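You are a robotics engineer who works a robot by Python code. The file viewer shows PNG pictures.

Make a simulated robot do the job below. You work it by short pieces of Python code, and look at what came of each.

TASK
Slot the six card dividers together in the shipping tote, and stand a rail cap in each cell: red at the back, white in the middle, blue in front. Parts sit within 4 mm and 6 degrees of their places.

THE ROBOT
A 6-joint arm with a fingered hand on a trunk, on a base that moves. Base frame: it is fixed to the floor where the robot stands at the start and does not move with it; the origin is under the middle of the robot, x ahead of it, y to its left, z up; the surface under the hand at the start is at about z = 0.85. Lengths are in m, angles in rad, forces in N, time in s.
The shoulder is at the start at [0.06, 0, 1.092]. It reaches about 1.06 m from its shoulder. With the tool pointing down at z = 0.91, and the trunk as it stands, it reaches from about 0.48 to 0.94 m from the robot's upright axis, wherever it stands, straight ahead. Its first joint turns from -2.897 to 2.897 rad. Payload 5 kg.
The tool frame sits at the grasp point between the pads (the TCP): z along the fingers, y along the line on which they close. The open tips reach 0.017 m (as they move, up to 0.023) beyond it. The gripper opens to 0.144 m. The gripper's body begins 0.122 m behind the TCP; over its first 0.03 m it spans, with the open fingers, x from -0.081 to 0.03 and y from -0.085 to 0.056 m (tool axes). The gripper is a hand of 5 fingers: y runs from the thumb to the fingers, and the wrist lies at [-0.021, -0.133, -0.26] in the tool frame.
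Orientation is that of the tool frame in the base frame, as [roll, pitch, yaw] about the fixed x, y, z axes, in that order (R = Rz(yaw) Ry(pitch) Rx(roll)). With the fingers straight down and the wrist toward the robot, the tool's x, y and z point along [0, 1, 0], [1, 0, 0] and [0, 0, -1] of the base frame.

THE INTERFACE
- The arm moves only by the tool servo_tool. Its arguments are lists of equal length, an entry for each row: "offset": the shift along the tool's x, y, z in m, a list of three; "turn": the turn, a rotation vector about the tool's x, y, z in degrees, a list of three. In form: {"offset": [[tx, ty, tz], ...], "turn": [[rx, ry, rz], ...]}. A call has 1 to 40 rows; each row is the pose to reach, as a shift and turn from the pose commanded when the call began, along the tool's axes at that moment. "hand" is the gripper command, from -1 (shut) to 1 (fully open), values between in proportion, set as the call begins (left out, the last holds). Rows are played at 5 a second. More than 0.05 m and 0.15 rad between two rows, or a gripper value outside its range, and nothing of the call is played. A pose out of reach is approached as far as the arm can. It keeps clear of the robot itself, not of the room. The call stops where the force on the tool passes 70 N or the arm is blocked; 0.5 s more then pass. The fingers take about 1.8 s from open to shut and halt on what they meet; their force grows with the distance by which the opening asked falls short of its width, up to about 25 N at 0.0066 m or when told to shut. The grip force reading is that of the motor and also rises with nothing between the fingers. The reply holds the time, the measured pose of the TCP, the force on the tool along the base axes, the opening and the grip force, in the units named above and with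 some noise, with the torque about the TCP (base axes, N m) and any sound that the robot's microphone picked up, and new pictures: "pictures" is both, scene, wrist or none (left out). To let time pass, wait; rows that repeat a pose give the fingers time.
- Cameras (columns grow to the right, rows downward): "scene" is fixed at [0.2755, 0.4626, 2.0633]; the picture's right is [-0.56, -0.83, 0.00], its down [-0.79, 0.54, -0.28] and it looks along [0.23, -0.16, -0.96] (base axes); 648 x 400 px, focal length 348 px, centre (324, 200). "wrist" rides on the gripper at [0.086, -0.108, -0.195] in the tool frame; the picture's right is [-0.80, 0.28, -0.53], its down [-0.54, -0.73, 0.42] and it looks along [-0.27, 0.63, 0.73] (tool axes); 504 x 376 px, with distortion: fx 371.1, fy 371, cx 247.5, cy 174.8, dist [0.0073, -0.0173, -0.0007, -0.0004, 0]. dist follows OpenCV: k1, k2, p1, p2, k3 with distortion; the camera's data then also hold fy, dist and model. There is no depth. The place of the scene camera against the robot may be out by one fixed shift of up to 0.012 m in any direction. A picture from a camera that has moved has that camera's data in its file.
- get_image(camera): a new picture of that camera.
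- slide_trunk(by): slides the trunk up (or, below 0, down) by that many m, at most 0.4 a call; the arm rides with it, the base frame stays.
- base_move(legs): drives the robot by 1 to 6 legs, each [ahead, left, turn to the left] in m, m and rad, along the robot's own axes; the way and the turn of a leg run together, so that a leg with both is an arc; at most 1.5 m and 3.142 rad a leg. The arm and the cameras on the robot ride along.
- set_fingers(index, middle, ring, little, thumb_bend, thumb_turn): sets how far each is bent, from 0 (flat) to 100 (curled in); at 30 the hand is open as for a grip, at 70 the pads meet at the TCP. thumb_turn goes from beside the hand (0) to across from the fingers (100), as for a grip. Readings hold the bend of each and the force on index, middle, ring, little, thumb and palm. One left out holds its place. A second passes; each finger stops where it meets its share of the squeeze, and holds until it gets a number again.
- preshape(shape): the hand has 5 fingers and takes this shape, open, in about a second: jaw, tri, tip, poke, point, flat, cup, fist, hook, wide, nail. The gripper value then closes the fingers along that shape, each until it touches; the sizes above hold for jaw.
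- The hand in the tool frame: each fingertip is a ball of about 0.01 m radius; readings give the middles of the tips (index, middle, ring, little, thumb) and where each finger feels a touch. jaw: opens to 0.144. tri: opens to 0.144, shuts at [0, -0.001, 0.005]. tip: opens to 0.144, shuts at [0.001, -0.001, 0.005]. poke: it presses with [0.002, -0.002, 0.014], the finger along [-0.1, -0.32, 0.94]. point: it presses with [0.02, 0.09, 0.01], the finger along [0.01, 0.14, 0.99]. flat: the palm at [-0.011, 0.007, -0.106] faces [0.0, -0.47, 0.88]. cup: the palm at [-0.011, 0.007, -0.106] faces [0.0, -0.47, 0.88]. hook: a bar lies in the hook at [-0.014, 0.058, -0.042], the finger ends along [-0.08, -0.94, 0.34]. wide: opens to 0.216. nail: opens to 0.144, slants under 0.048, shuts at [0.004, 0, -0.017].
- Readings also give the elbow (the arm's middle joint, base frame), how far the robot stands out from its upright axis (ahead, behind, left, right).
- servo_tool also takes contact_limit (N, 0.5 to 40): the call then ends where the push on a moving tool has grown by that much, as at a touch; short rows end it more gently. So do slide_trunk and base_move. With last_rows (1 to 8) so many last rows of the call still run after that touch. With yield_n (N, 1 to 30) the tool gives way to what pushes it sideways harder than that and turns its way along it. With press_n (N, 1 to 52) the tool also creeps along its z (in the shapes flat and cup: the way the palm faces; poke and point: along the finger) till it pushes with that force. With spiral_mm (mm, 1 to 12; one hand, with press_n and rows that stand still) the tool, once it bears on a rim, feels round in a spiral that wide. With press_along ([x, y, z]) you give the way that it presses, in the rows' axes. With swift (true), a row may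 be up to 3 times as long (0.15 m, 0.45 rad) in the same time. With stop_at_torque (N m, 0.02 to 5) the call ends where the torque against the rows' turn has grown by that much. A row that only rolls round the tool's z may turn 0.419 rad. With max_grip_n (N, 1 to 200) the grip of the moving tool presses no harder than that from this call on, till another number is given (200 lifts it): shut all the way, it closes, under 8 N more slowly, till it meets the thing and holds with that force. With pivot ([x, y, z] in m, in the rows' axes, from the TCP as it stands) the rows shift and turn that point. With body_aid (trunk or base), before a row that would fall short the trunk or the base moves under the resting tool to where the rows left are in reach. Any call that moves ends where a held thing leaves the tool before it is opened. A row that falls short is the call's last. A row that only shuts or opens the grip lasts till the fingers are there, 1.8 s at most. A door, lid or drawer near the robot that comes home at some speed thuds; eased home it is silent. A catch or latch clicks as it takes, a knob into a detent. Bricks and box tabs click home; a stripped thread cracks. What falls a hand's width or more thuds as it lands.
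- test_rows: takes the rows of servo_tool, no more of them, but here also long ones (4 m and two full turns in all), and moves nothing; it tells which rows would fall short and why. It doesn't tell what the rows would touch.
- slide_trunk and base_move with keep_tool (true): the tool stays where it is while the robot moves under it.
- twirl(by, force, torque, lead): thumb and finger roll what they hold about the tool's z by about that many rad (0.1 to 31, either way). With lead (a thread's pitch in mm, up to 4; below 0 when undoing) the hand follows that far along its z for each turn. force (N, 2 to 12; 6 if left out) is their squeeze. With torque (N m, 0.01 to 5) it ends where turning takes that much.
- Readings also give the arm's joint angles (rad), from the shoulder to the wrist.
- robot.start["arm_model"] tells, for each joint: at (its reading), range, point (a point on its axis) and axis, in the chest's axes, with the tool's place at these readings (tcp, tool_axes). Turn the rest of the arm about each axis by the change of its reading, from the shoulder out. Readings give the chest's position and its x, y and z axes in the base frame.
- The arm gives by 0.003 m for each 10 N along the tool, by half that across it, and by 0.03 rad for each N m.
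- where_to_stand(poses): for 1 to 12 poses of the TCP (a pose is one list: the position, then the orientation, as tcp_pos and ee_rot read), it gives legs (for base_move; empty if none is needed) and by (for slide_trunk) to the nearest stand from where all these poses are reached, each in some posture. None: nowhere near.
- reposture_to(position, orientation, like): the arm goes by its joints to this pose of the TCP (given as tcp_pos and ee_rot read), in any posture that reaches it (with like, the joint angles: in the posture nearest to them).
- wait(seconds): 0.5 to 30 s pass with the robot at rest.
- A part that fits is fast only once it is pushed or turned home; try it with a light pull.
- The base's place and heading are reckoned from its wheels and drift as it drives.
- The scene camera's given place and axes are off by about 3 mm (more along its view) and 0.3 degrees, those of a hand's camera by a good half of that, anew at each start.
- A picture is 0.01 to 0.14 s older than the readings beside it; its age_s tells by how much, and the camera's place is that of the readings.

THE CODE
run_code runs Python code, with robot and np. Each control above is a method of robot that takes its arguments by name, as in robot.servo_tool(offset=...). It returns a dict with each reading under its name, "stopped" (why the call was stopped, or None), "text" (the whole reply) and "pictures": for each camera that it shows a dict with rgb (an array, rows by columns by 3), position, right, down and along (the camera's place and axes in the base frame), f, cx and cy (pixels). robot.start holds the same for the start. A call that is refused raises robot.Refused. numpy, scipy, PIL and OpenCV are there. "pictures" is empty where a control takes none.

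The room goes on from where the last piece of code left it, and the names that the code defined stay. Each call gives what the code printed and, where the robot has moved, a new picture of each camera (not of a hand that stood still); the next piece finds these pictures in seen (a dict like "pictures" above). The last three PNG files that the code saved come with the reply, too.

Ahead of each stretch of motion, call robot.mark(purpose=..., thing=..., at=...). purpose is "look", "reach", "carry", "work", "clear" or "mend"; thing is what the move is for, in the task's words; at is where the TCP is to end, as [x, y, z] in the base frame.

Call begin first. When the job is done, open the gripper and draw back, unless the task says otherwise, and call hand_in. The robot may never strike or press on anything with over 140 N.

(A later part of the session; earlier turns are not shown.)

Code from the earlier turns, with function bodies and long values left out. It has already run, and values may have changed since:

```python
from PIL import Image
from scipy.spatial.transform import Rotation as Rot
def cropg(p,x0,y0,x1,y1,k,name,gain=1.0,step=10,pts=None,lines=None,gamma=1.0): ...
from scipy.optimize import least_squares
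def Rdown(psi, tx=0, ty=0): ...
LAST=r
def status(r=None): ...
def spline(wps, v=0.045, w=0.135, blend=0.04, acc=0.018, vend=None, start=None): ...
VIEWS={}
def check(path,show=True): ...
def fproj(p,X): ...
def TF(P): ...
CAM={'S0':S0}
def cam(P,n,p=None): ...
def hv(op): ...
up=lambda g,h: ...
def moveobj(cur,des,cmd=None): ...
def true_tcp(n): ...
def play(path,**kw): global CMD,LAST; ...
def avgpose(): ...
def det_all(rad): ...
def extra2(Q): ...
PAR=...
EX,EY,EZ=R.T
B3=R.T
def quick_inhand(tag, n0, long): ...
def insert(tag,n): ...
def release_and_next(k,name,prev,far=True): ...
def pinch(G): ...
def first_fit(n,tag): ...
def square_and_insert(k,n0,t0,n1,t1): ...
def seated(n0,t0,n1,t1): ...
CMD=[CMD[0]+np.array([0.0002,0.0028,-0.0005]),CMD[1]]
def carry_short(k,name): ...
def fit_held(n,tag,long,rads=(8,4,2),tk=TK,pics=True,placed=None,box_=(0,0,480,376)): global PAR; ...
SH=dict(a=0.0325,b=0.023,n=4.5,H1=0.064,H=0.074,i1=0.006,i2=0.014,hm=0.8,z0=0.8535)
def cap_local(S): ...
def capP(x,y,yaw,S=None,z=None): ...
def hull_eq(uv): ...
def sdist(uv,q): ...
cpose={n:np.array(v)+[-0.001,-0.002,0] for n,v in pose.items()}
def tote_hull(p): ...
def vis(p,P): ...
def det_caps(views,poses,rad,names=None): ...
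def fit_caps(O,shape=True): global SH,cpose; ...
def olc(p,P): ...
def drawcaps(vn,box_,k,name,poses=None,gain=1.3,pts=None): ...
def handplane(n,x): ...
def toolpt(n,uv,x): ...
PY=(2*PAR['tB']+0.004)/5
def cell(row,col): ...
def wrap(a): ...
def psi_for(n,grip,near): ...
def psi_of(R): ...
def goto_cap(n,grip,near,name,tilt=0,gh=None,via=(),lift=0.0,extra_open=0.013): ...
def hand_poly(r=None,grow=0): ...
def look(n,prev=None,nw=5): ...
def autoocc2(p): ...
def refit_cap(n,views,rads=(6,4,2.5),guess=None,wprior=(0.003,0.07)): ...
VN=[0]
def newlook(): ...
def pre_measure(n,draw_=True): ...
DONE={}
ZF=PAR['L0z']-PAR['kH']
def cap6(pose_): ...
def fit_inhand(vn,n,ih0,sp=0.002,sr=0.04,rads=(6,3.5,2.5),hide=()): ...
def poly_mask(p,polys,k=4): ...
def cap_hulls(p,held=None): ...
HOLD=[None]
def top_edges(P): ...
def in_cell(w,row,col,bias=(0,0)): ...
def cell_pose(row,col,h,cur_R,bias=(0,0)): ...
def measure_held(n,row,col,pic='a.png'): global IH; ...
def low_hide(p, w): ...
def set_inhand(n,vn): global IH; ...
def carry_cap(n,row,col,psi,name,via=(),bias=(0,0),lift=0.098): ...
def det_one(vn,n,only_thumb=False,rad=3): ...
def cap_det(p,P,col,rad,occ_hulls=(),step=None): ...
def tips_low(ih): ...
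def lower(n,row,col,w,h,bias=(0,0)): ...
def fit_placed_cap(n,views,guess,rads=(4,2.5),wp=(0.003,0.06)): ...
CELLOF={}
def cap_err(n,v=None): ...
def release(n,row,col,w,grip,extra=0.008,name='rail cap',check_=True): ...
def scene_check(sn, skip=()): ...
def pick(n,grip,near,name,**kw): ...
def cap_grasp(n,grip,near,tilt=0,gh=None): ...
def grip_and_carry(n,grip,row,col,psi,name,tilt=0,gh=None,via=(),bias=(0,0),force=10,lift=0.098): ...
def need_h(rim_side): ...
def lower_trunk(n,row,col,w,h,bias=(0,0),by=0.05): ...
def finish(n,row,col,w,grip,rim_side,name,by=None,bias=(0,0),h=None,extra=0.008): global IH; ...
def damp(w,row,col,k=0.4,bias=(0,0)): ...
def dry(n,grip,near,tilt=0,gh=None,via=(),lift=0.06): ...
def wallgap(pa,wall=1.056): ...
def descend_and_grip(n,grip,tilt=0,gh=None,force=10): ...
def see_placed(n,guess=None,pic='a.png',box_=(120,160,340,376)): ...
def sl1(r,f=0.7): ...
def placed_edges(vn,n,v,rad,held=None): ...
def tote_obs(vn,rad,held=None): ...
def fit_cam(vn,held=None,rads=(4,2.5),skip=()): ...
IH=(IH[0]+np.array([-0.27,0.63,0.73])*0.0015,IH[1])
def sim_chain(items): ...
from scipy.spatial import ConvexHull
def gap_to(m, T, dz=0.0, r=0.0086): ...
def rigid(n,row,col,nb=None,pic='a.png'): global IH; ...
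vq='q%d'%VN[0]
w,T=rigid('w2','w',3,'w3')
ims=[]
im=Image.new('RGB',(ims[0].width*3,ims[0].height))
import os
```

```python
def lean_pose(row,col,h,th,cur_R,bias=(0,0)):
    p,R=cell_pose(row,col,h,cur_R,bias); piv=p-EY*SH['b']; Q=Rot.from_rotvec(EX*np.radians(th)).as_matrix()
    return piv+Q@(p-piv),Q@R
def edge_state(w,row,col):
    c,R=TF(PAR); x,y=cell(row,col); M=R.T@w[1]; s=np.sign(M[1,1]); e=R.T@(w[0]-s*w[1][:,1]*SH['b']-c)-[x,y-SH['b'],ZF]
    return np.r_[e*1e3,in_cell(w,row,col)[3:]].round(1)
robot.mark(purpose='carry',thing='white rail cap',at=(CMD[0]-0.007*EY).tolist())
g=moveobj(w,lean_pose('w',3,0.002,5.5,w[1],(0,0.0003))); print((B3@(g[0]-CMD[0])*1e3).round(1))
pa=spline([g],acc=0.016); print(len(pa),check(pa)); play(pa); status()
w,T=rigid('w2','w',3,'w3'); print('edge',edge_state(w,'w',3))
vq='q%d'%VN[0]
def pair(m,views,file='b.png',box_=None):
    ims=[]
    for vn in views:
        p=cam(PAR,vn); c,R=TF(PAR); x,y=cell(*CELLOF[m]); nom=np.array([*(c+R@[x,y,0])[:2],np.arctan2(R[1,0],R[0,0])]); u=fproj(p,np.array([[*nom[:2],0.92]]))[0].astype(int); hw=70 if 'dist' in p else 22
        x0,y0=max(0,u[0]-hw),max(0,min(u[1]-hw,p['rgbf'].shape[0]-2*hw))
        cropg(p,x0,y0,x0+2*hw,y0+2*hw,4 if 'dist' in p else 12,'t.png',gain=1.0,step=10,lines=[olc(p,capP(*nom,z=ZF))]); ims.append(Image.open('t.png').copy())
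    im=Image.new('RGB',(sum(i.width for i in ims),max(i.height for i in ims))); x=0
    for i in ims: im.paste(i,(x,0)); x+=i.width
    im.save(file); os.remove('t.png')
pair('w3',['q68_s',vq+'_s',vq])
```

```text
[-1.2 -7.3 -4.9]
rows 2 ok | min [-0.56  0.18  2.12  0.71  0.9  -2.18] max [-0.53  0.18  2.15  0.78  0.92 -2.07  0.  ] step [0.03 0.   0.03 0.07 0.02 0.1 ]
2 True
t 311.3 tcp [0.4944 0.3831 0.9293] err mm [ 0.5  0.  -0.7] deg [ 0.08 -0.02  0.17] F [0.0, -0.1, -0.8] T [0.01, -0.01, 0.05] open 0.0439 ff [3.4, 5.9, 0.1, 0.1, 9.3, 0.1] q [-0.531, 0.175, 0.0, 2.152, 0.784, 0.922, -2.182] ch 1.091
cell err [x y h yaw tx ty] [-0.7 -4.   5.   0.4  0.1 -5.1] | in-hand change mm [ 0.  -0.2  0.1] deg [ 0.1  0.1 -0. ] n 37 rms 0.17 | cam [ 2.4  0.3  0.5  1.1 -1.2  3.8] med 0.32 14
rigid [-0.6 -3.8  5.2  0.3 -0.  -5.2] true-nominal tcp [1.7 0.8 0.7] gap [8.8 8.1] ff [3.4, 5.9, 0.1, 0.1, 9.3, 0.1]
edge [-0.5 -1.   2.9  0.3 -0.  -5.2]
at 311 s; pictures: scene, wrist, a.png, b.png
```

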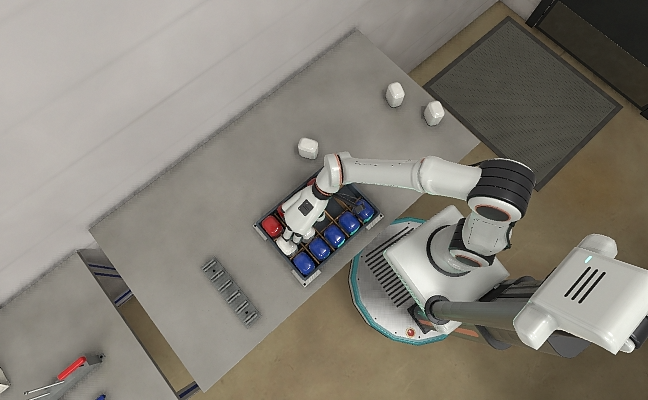

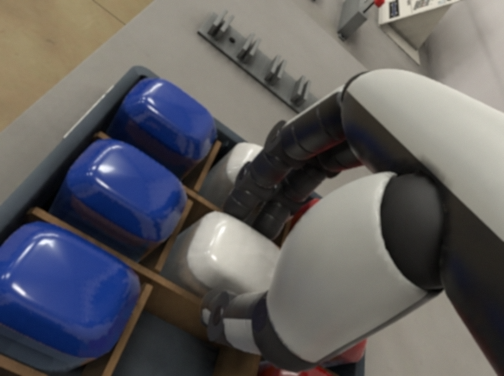

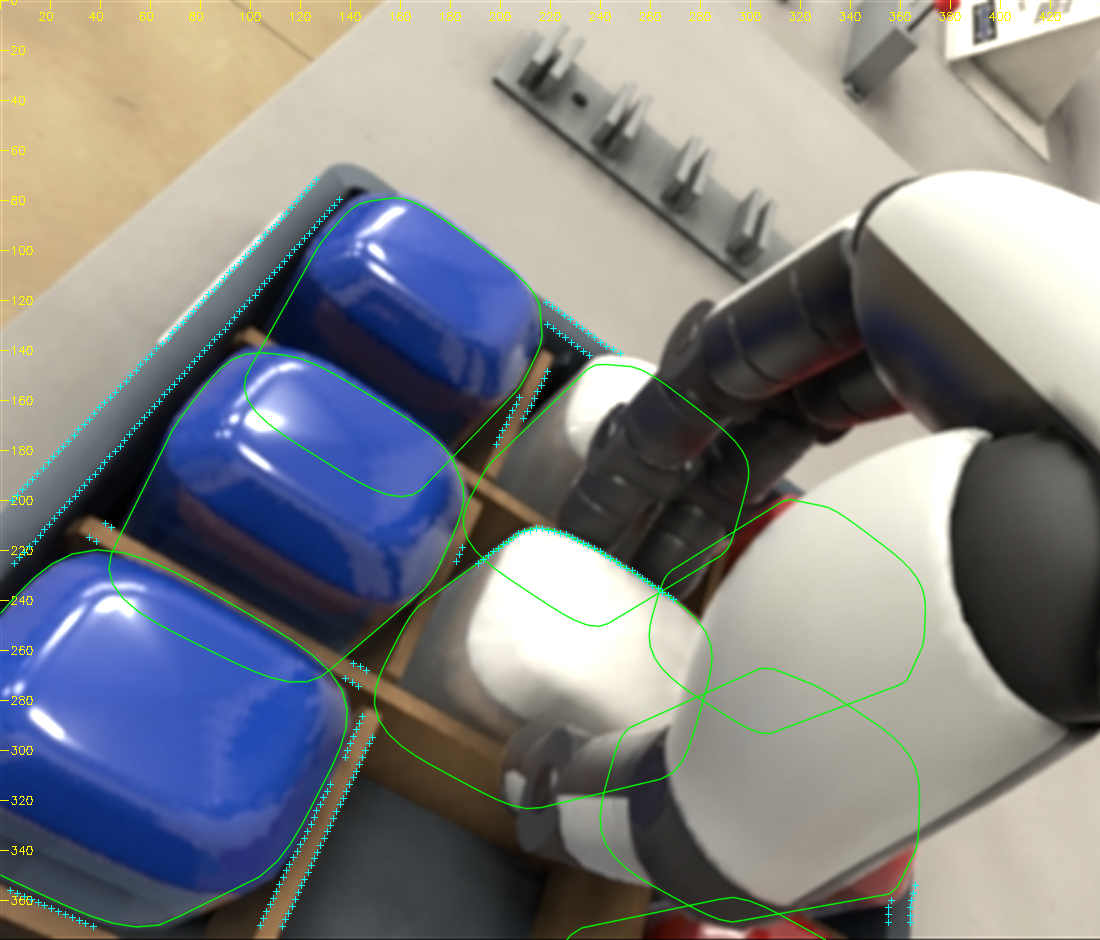

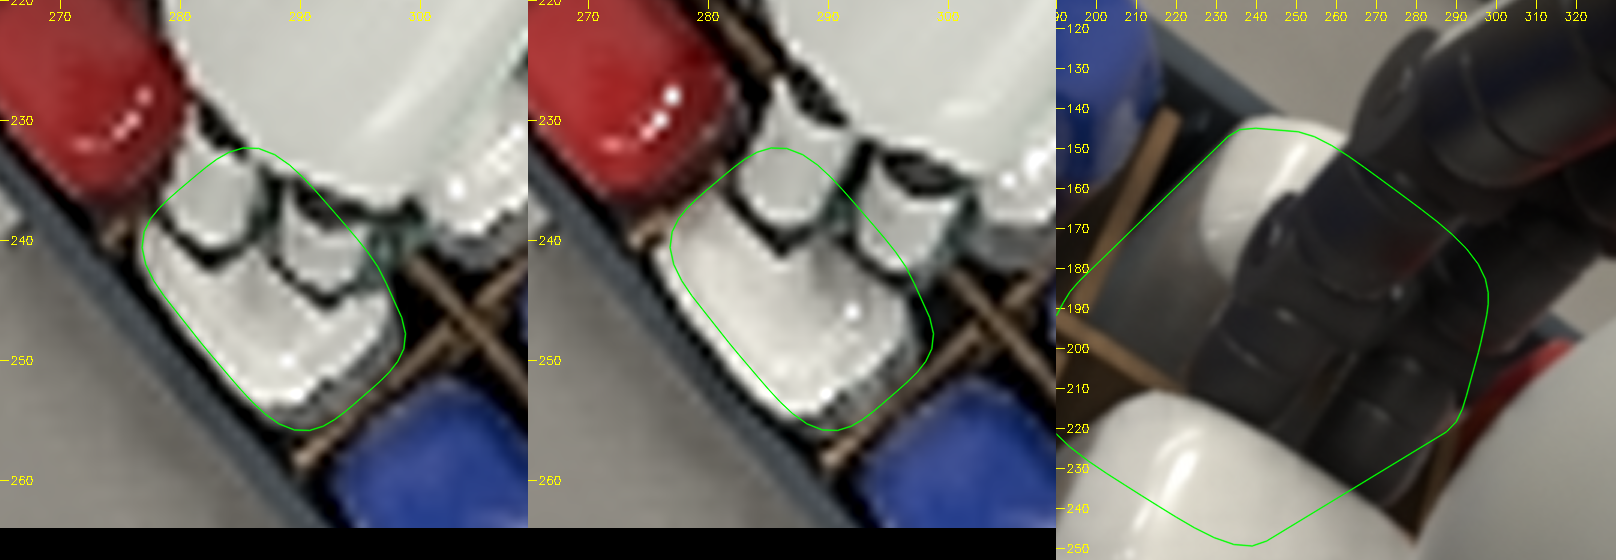

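```python
g=(CMD[0]+0.0008*EY+0.0003*EX-[0,0,0.002],CMD[1]); play([g]); status()
w,T=rigid('w2','w',3,'w3'); print('edge',edge_state(w,'w',3))
robot.mark(purpose='clear',thing='white rail cap',at=up(CMD,0.03)[0].tolist())
LAST=robot.set_fingers(thumb_bend=54); status(); print(LAST['bend'],LAST['fingertips'],[l for l in LAST['text'].split('\n') if l.startswith('touch') or 'sound' in l])
vn=newlook(); fit_cam(vn,w); p=cam(PAR,vn)
c,R=TF(PAR); x,y=cell('w',3); nom=np.array([*(c+R@[x,y,0])[:2],np.arctan2(R[1,0],R[0,0])])
cropg(p,130,160,330,360,5,'b.png',gain=1.0,step=10,lines=[olc(p,capP(*nom,z=ZF))])
```

```text
t 311.8 tcp [0.4938 0.3833 0.9268] err mm [-0.3 -0.6 -1.2] deg [-0.15  0.    0.11] F [0.2, 1.1, 0.0] T [-0.01, -0.02, 0.02] open 0.0439 ff [3.3, 5.9, 0.0, 0.0, 9.4, 0.0] q [-0.532, 0.18, 0.0, 2.15, 0.784, 0.918, -2.18] ch 1.091
cell err [x y h yaw tx ty] [-0.8 -3.6  2.8  0.4  0.2 -4.9] | in-hand change mm [ 0.1 -0.2  0.1] deg [ 0.1  0.1 -0.1] n 36 rms 0.15 | cam [ 2.   0.   0.9  1.3 -2.4  4.4] med 0.32 14
rigid [-0.6 -3.4  2.9  0.3  0.1 -5. ] true-nominal tcp [1.  1.2 0.2] gap [7.5 7. ] ff [3.3, 5.9, 0.0, 0.0, 9.4, 0.0]
edge [-0.6 -0.7  0.7  0.3  0.1 -5. ]
t 312.8 tcp [0.4946 0.3835 0.9292] err mm [ 0.5 -0.4  1.2] deg [-0.15  0.    0.11] F [-0.2, -0.5, -0.7] T [0.0, 0.04, 0.02] open 0.0588 ff [0.1, 0.0, 0.1, 0.0, 0.0, 0.1] q [-0.534, 0.18, 0.0, 2.15, 0.785, 0.918, -2.178] ch 1.091
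[58.0, 58.0, 100.0, 100.0, 54.0, 100.0] [[0.0122, 0.0322, 0.0049], [-0.0136, 0.0314, 0.0058], [-0.0347, -0.0069, -0.0929], [-0.0507, -0.0084, -0.1003], [-0.0003, -0.0415, 0.0038]] []
at 313 s; pictures: scene, wrist, a.png, b.png
```

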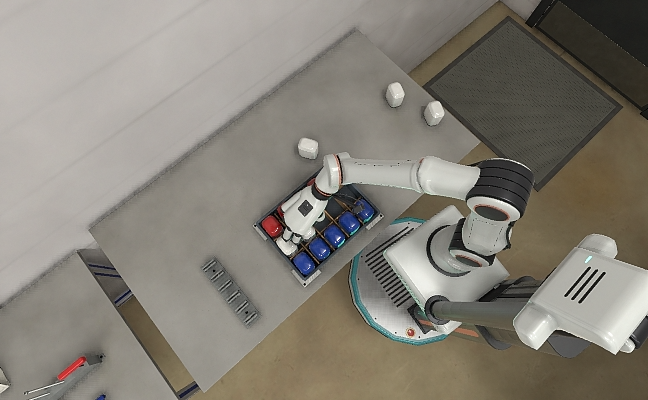

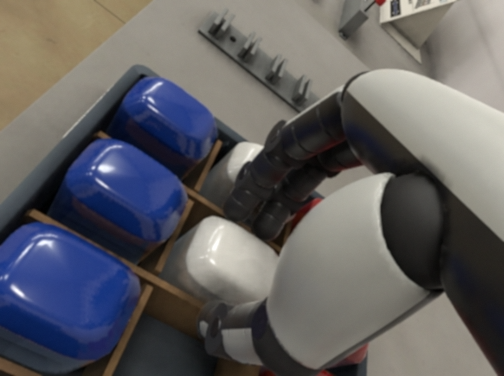

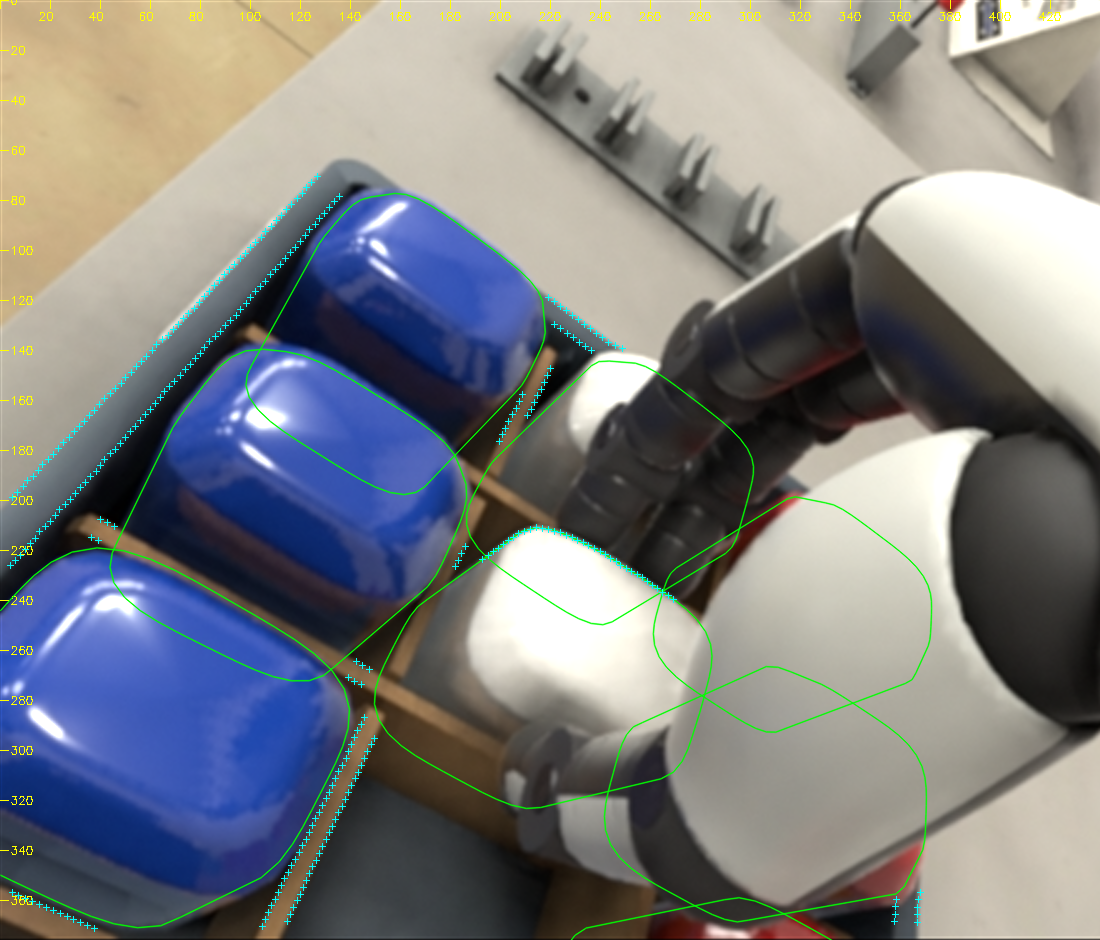

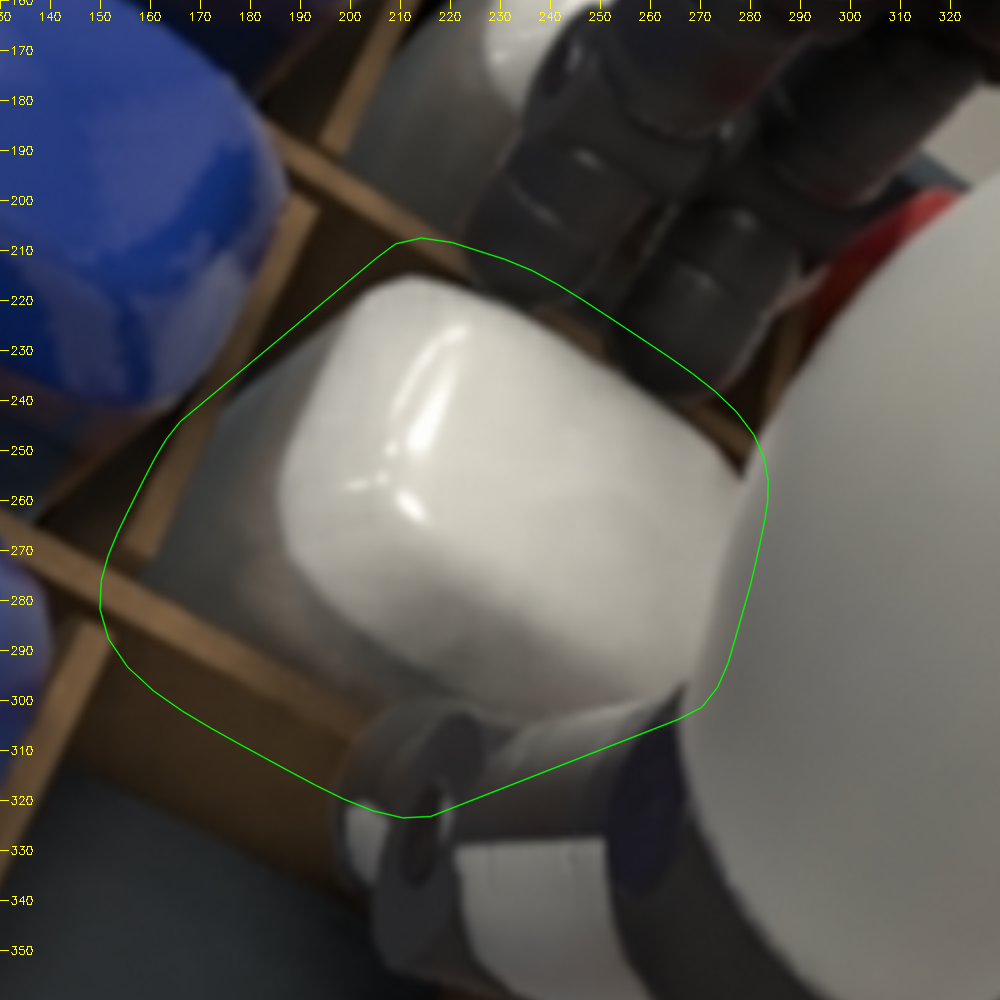

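```python
HOLD[0]=None; CELLOF['w2']=('w',3); cpose.pop('w2',None); DONE['w2']=nom-np.r_[0.0065*EY[:2],0]
CAM[vn]['occ']=CAM[vn]['occ'][1:]
v,O,info=fit_placed_cap('w2',[vn],DONE['w2'],(4,2.5),(0.004,0.05)); print('w2',cap_err('w2',v),info); DONE['w2']=v
DONE['w3']=DONE['w3']+np.r_[0.0035*EY[:2],0.02]
c,R=TF(PAR); PINCH=(c+R@[0,1.5*PY,ZF+0.0715],Rdown(97.4))
robot.mark(purpose='mend',thing='two white rail caps',at=PINCH[0].tolist())
play([up(CMD,0.012),up(CMD,0.027)])
g=up(PINCH,0.028); pa=spline([g],acc=0.008,v=0.012,w=0.04); print(len(pa),check(pa))
play(pa,hand=hv(0.135)); status()
def tips_in(vn,row,col):
    T=true_tcp(vn); c,R=TF(PAR); x,y=cell(row,col); t=np.array(LAST['fingertips'])[[0,1,4]]; return (((T[0]+t@T[1].T-c)@R-[x,y,ZF])*1e3).round(1)
print(LAST['fingertips'],LAST['bend'])
vn=newlook(); p=cam(PAR,vn); cropg(p,0,0,440,376,2.5,'a.png',gain=1.2,step=20,lines=[olc(p,capP(*v,z=ZF)) for v in DONE.values() if vis(p,capP(*v,z=ZF))]+[np.array(o) for o in p['occ']])
```

```text
w2 [ 0.1 -7.5 -1.3] [('q72', 34, 0.24)]
rows 4 ok | min [-0.64  0.14  2.02  0.61  0.9  -2.07] max [-0.55  0.19  2.11  0.7   0.94 -1.88  0.  ] step [0.03 0.02 0.03 0.04 0.02 0.07]
4 True
t 315.3 tcp [0.494  0.4214 0.9556] err mm [ 1.  -2.1 -0.7] deg [-0.12 -0.25 -0.26] F [0.4, 0.1, 0.7] T [0.03, -0.02, -0.03] open 0.1324 ff [0.1, 0.0, 0.0, 0.1, 0.0, 0.0] q [-0.644, 0.187, 0.0, 2.026, 0.616, 0.895, -1.878] ch 1.091
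[[0.0118, 0.0771, 0.0051], [-0.0128, 0.0766, 0.0067], [-0.035, -0.0103, -0.0775], [-0.051, -0.0124, -0.0876], [-0.0006, -0.0779, 0.0038]] [33.0, 33.0, 95.0, 96.0, 34.0, 98.0]
at 315 s; pictures: scene, wrist, a.png
```

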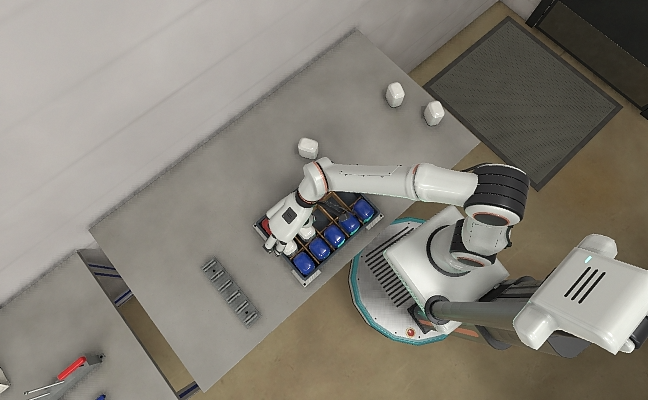

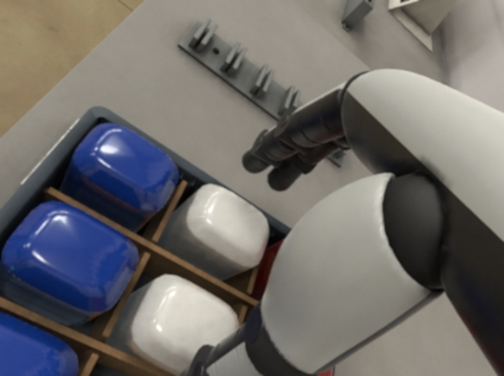

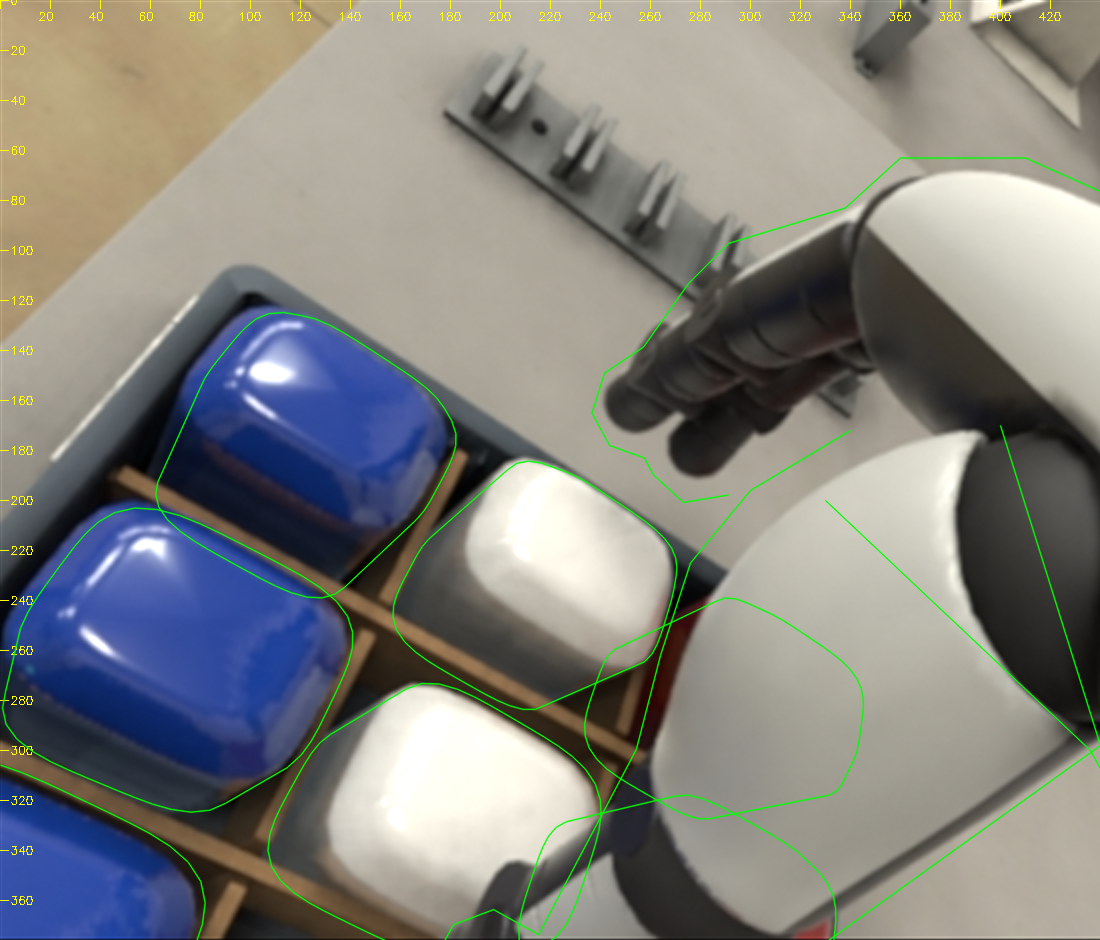

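```python
def see_caps(ms,vn=None,pic='a.png',box_=(80,120,330,376),k=4):
    vn=vn or newlook(); o=fit_cam(vn,skip=ms); p=cam(PAR,vn); pts=[]; L=[]
    print('cam',np.round([PAR['%s_%d'%(vn,i)]*1e3 for i in range(6)],1),'med %.2f'%o[1],o[2],'true-nominal',(B3@(true_tcp(vn)[0]-avgpose()[0])*1e3).round(1))
    for m in ms:
        v=DONE[m].copy(); v0=v.copy()
        for rad in (8,5,3):
            e=placed_edges(vn,m,v,rad)
            if len(e)<8: break
            F=lambda v:np.r_[(v-v0)/[0.005,0.005,0.06],sl1(sdist(fproj(p,capP(*v,z=ZF)),e)/0.6*np.sqrt(min(1,20/len(e))))]
            v=least_squares(F,v,x_scale=[.001,.001,.03]).x
        if len(e)>=8:
            d=sdist(fproj(p,capP(*v,z=ZF)),e); print(m,cap_err(m,v),len(e),'rms %.2f mean %.2f'%(np.sqrt(np.mean(d**2)),d.mean())); DONE[m]=v; pts.append(e)
        else: print(m,'not seen')
        c,R=TF(PAR); x,y=cell(*CELLOF[m]); L.append(olc(p,capP(*(c+R@[x,y,0])[:2],np.arctan2(R[1,0],R[0,0]),z=ZF)))
    cropg(p,*box_,k,pic,gain=1.0,step=20,lines=L,pts=np.vstack(pts) if pts else None); return vn
vn=see_caps(['w3','w2'],vn)
print(tips_in(vn,'w',4)[:2],tips_in(vn,'w',3)[2])
pair('w3',[vn+'_s'])
```

```text
cam [ 1.1  0.7 -0.1  2.   4.3  0.1] med 0.40 13 true-nominal [1.8 0.4 1. ]
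w3 [ 2.5  4.3 -1.8] 59 rms 0.53 mean 0.23
w2 [ 0.5 -7.9 -0.7] 48 rms 0.42 mean 0.03
[[-7.9 43.  95. ]
 [16.7 42.4 93.5]] [  3.9 -45.1  96. ]
at 315 s; pictures: a.png, b.png
```

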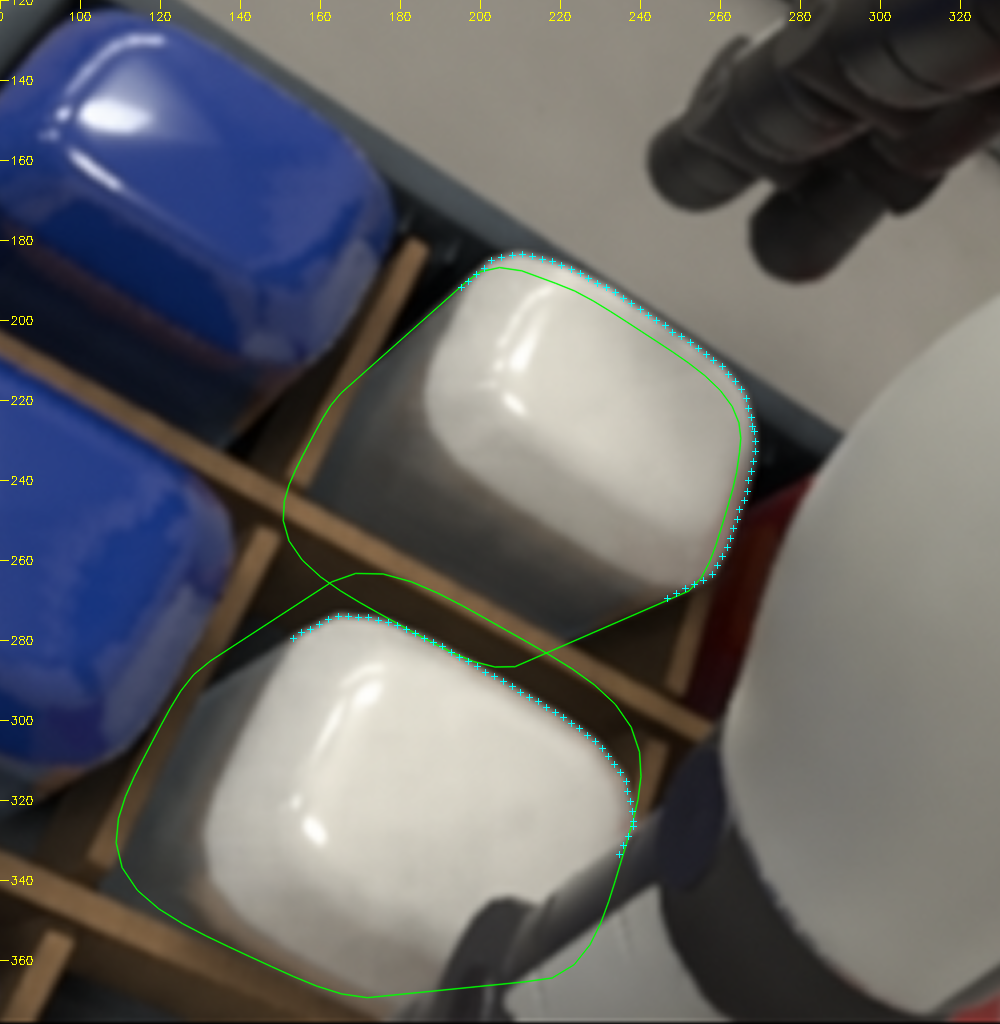

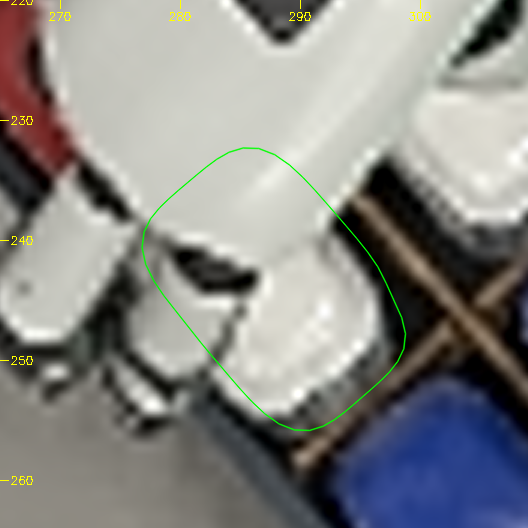

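```python
g=(CMD[0]-0.003*EX-0.0003*EY-[0,0,0.0275],CMD[1])
mid=(np.r_[g[0][:2],CMD[0][2]-0.008],g[1])
play([mid]+spline([g],start=mid,acc=0.010,vend=0.006)); status()
vn=see_caps(['w3','w2']); print(tips_in(vn,'w',4)[:2],tips_in(vn,'w',3)[2],LAST['bend'],LAST['fingertips'])
```

```text
t 316.5 tcp [0.4916 0.4215 0.9266] err mm [ 1.5 -1.3 -2.2] deg [-0.12 -0.25 -0.15] F [-0.7, -0.3, 0.7] T [0.01, -0.03, 0.0] open 0.1324 ff [0.0, 0.1, 0.1, 0.0, 0.0, 0.1] q [-0.648, 0.227, 0.0, 2.056, 0.688, 0.841, -1.937] ch 1.091
cam [ 0.8  0.8 -0.5  2.7  5.   0.3] med 0.32 13 true-nominal [1.6 0.2 1.2]
w3 [ 1.6  4.5 -1.3] 16 rms 0.20 mean 0.01
w2 [ 0.5 -8.  -1. ] 37 rms 0.15 mean -0.00
[[-10.6  42.8  66.8]
 [ 14.   42.2  65.4]] [  1.3 -45.3  67.8] [33.0, 33.0, 95.0, 96.0, 34.0, 98.0] [[0.0118, 0.0771, 0.0051], [-0.0128, 0.0766, 0.0067], [-0.035, -0.0103, -0.0775], [-0.051, -0.0124, -0.0876], [-0.0006, -0.0779, 0.0038]]
at 317 s; pictures: scene, wrist, a.png
```

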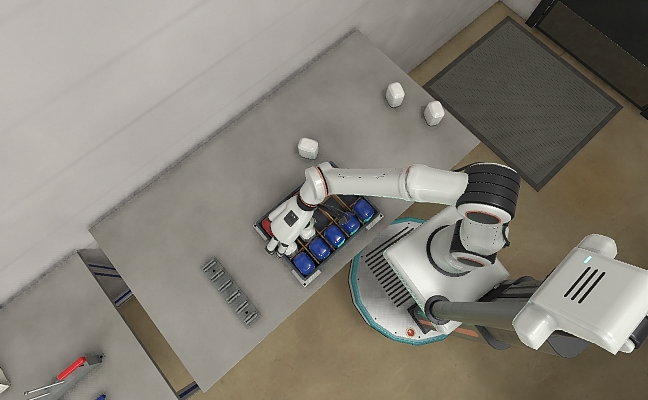

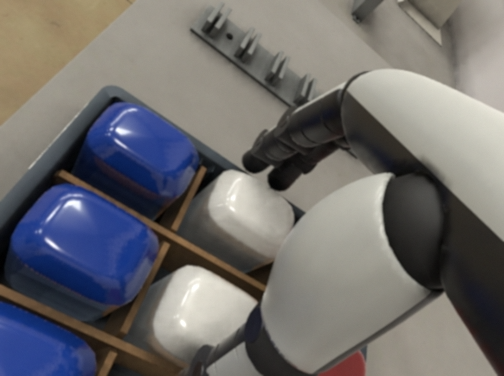

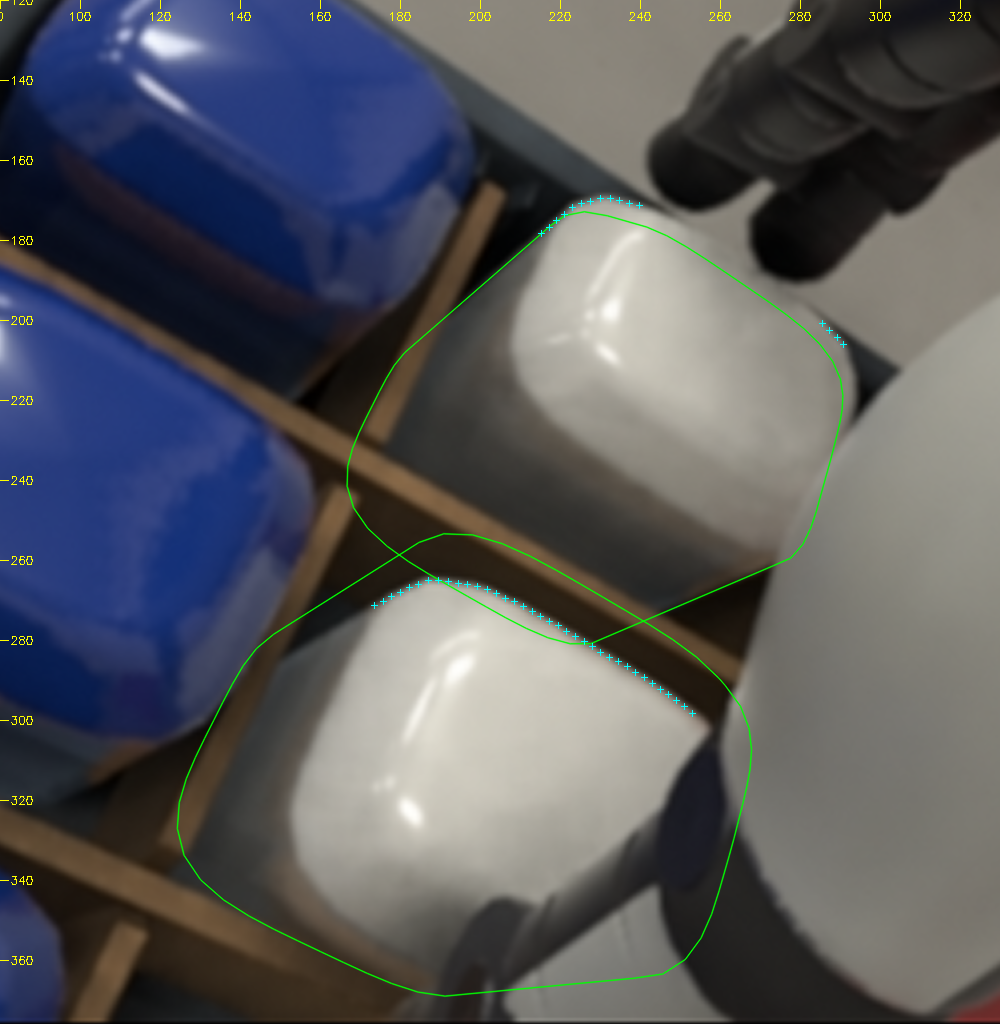

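```python
LAST=robot.set_fingers(index=37.2,middle=37.2,thumb_bend=39.0); status()
DONE['w3']=DONE['w3']-np.r_[0.003*EY[:2],0]; DONE['w2']=DONE['w2']+np.r_[0.006*EY[:2],0]
vn=see_caps(['w3','w2']); print(tips_in(vn,'w',4)[:2],tips_in(vn,'w',3)[2],LAST['bend'],LAST['fingertips'])
```

```text
t 317.8 tcp [0.4916 0.4216 0.927 ] err mm [ 1.5 -1.2 -1.8] deg [-0.1  -0.36 -0.15] F [0.0, 0.9, -0.1] T [0.05, -0.03, -0.02] open 0.1255 ff [0.0, 0.0, 0.0, 0.0, 0.1, 0.1] q [-0.648, 0.225, 0.0, 2.058, 0.689, 0.841, -1.939] ch 1.091
cam [ 0.8  0.7 -0.5  2.7  5.3  0.1] med 0.36 12 true-nominal [1.6 0.3 1.2]
w3 [ 1.7  3.  -2.2] 13 rms 0.18 mean -0.00
w2 [-0.2  1.  -3.1] 37 rms 0.22 mean 0.00
[[-7.7 38.7 68. ]
 [16.5 35.  67.6]] [ -1.6 -34.5  67.6] [35.0, 37.0, 95.0, 96.0, 40.0, 98.0] [[0.0089, 0.0728, 0.0043], [-0.0154, 0.0692, 0.0049], [-0.035, -0.0103, -0.0775], [-0.051, -0.0124, -0.0876], [0.0023, -0.0673, 0.0043]]
at 318 s; pictures: scene, wrist, a.png
```

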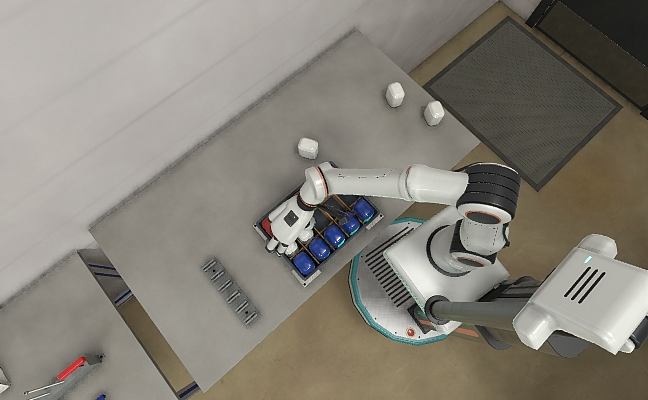

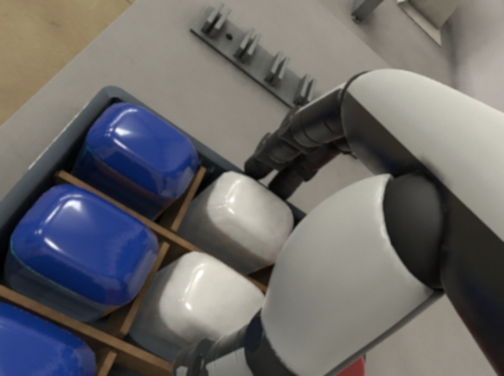

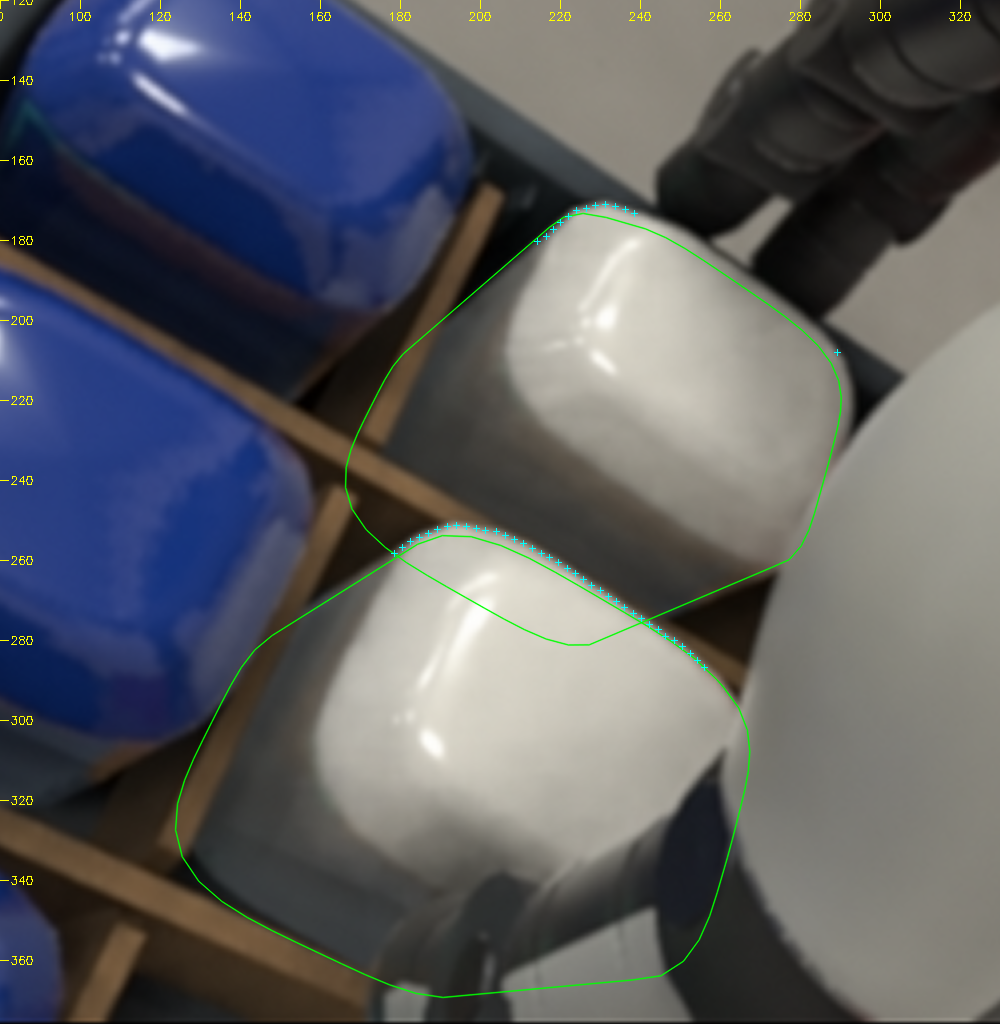

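```python
LAST=robot.set_fingers(index=37.6,middle=37.6); status()
DONE['w3']=DONE['w3']-np.r_[0.002*EY[:2],-0.02]
vn=see_caps(['w3','w2']); print(tips_in(vn,'w',4)[:2],tips_in(vn,'w',3)[2],LAST['bend'],LAST['fingertips'])
```

```text
t 318.7 tcp [0.4916 0.4216 0.927 ] err mm [ 1.5 -1.2 -1.8] deg [-0.1  -0.36 -0.15] F [0.0, -0.1, -0.6] T [0.01, 0.02, -0.02] open 0.1225 ff [0.1, 0.1, 0.0, 0.0, 0.1, 0.0] q [-0.648, 0.225, 0.0, 2.058, 0.689, 0.841, -1.939] ch 1.091
cam [ 0.7  0.8 -0.5  2.8  5.6  0.1] med 0.37 12 true-nominal [1.5 0.2 1.3]
w3 [ 1.6  2.4 -1.7] 12 rms 0.22 mean -0.00
w2 [-0.2  1.1 -3. ] 37 rms 0.19 mean 0.00
[[-7.6 36.2 67.7]
 [16.5 35.  67.6]] [ -1.6 -34.5  67.6] [37.0, 37.0, 95.0, 96.0, 40.0, 98.0] [[0.0087, 0.0703, 0.0047], [-0.0154, 0.0692, 0.0049], [-0.035, -0.0103, -0.0775], [-0.051, -0.0124, -0.0876], [0.0023, -0.0673, 0.0043]]
at 319 s; pictures: scene, wrist, a.png
```

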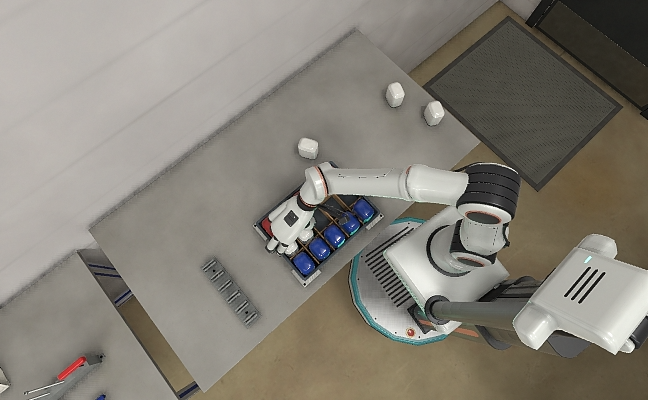

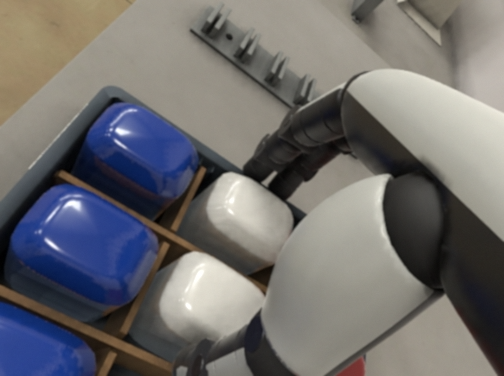

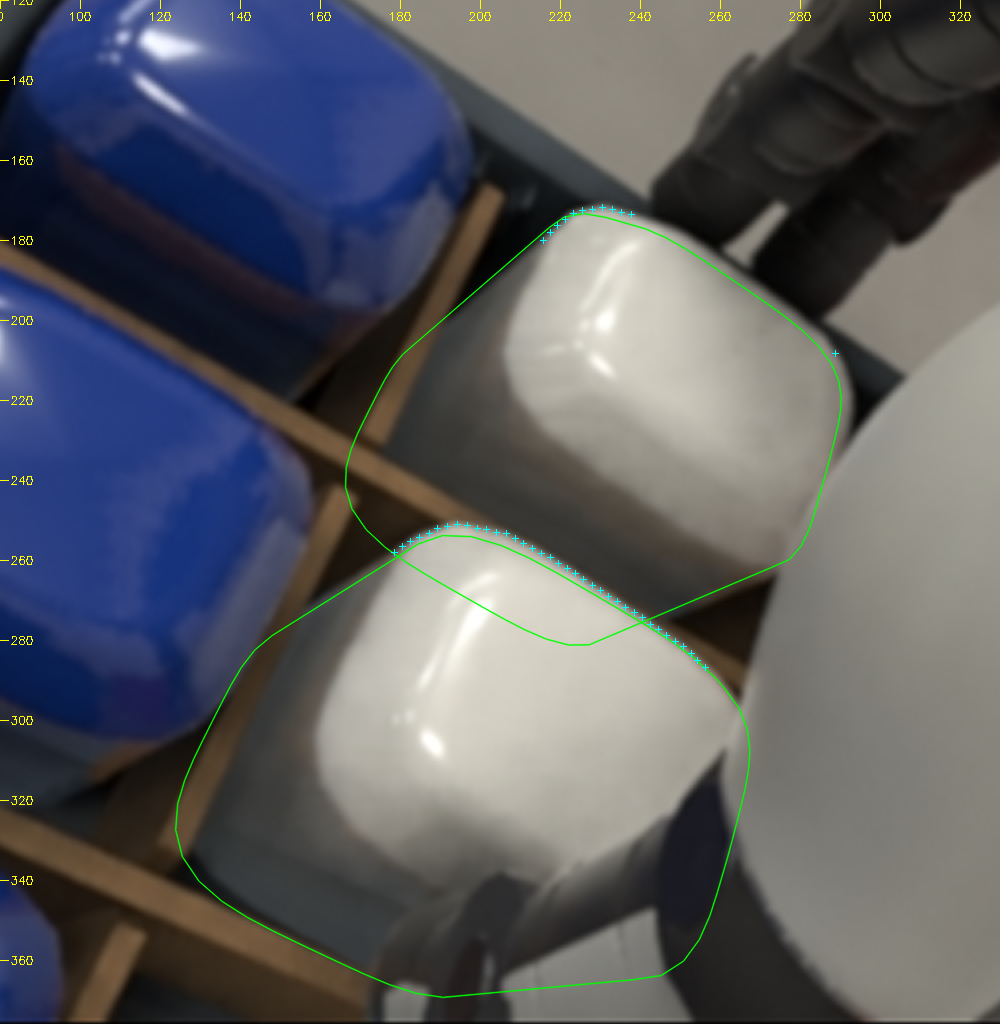

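```python
LAST=robot.set_fingers(index=38.8,middle=38.6); status()
DONE['w3']=DONE['w3']-np.r_[0.0018*EY[:2],0]
vn=see_caps(['w3','w2']); print(tips_in(vn,'w',4)[:2],tips_in(vn,'w',3)[2],LAST['bend'],LAST['fingertips'])
```

```text
t 319.6 tcp [0.4916 0.4216 0.927 ] err mm [ 1.5 -1.2 -1.8] deg [-0.1  -0.36 -0.15] F [0.6, -0.4, -0.5] T [0.01, 0.01, 0.01] open 0.1204 ff [0.1, 0.0, 0.1, 0.1, 0.1, 0.0] q [-0.648, 0.225, 0.0, 2.058, 0.689, 0.841, -1.939] ch 1.091
cam [ 0.7  0.7 -0.5  2.6  5.3  0.1] med 0.34 12 true-nominal [1.6 0.3 1.2]
w3 [ 1.9  0.7 -1.4] 11 rms 0.23 mean 0.00
w2 [-0.2  1.1 -2.8] 37 rms 0.19 mean 0.00
[[-8.2 33.8 67.1]
 [15.8 32.4 67. ]] [ -1.6 -34.5  67.6] [38.0, 38.0, 95.0, 96.0, 40.0, 98.0] [[0.0093, 0.0679, 0.0052], [-0.0147, 0.0666, 0.0055], [-0.035, -0.0103, -0.0775], [-0.051, -0.0124, -0.0876], [0.0023, -0.0673, 0.0043]]
at 320 s; pictures: scene, wrist, a.png
```

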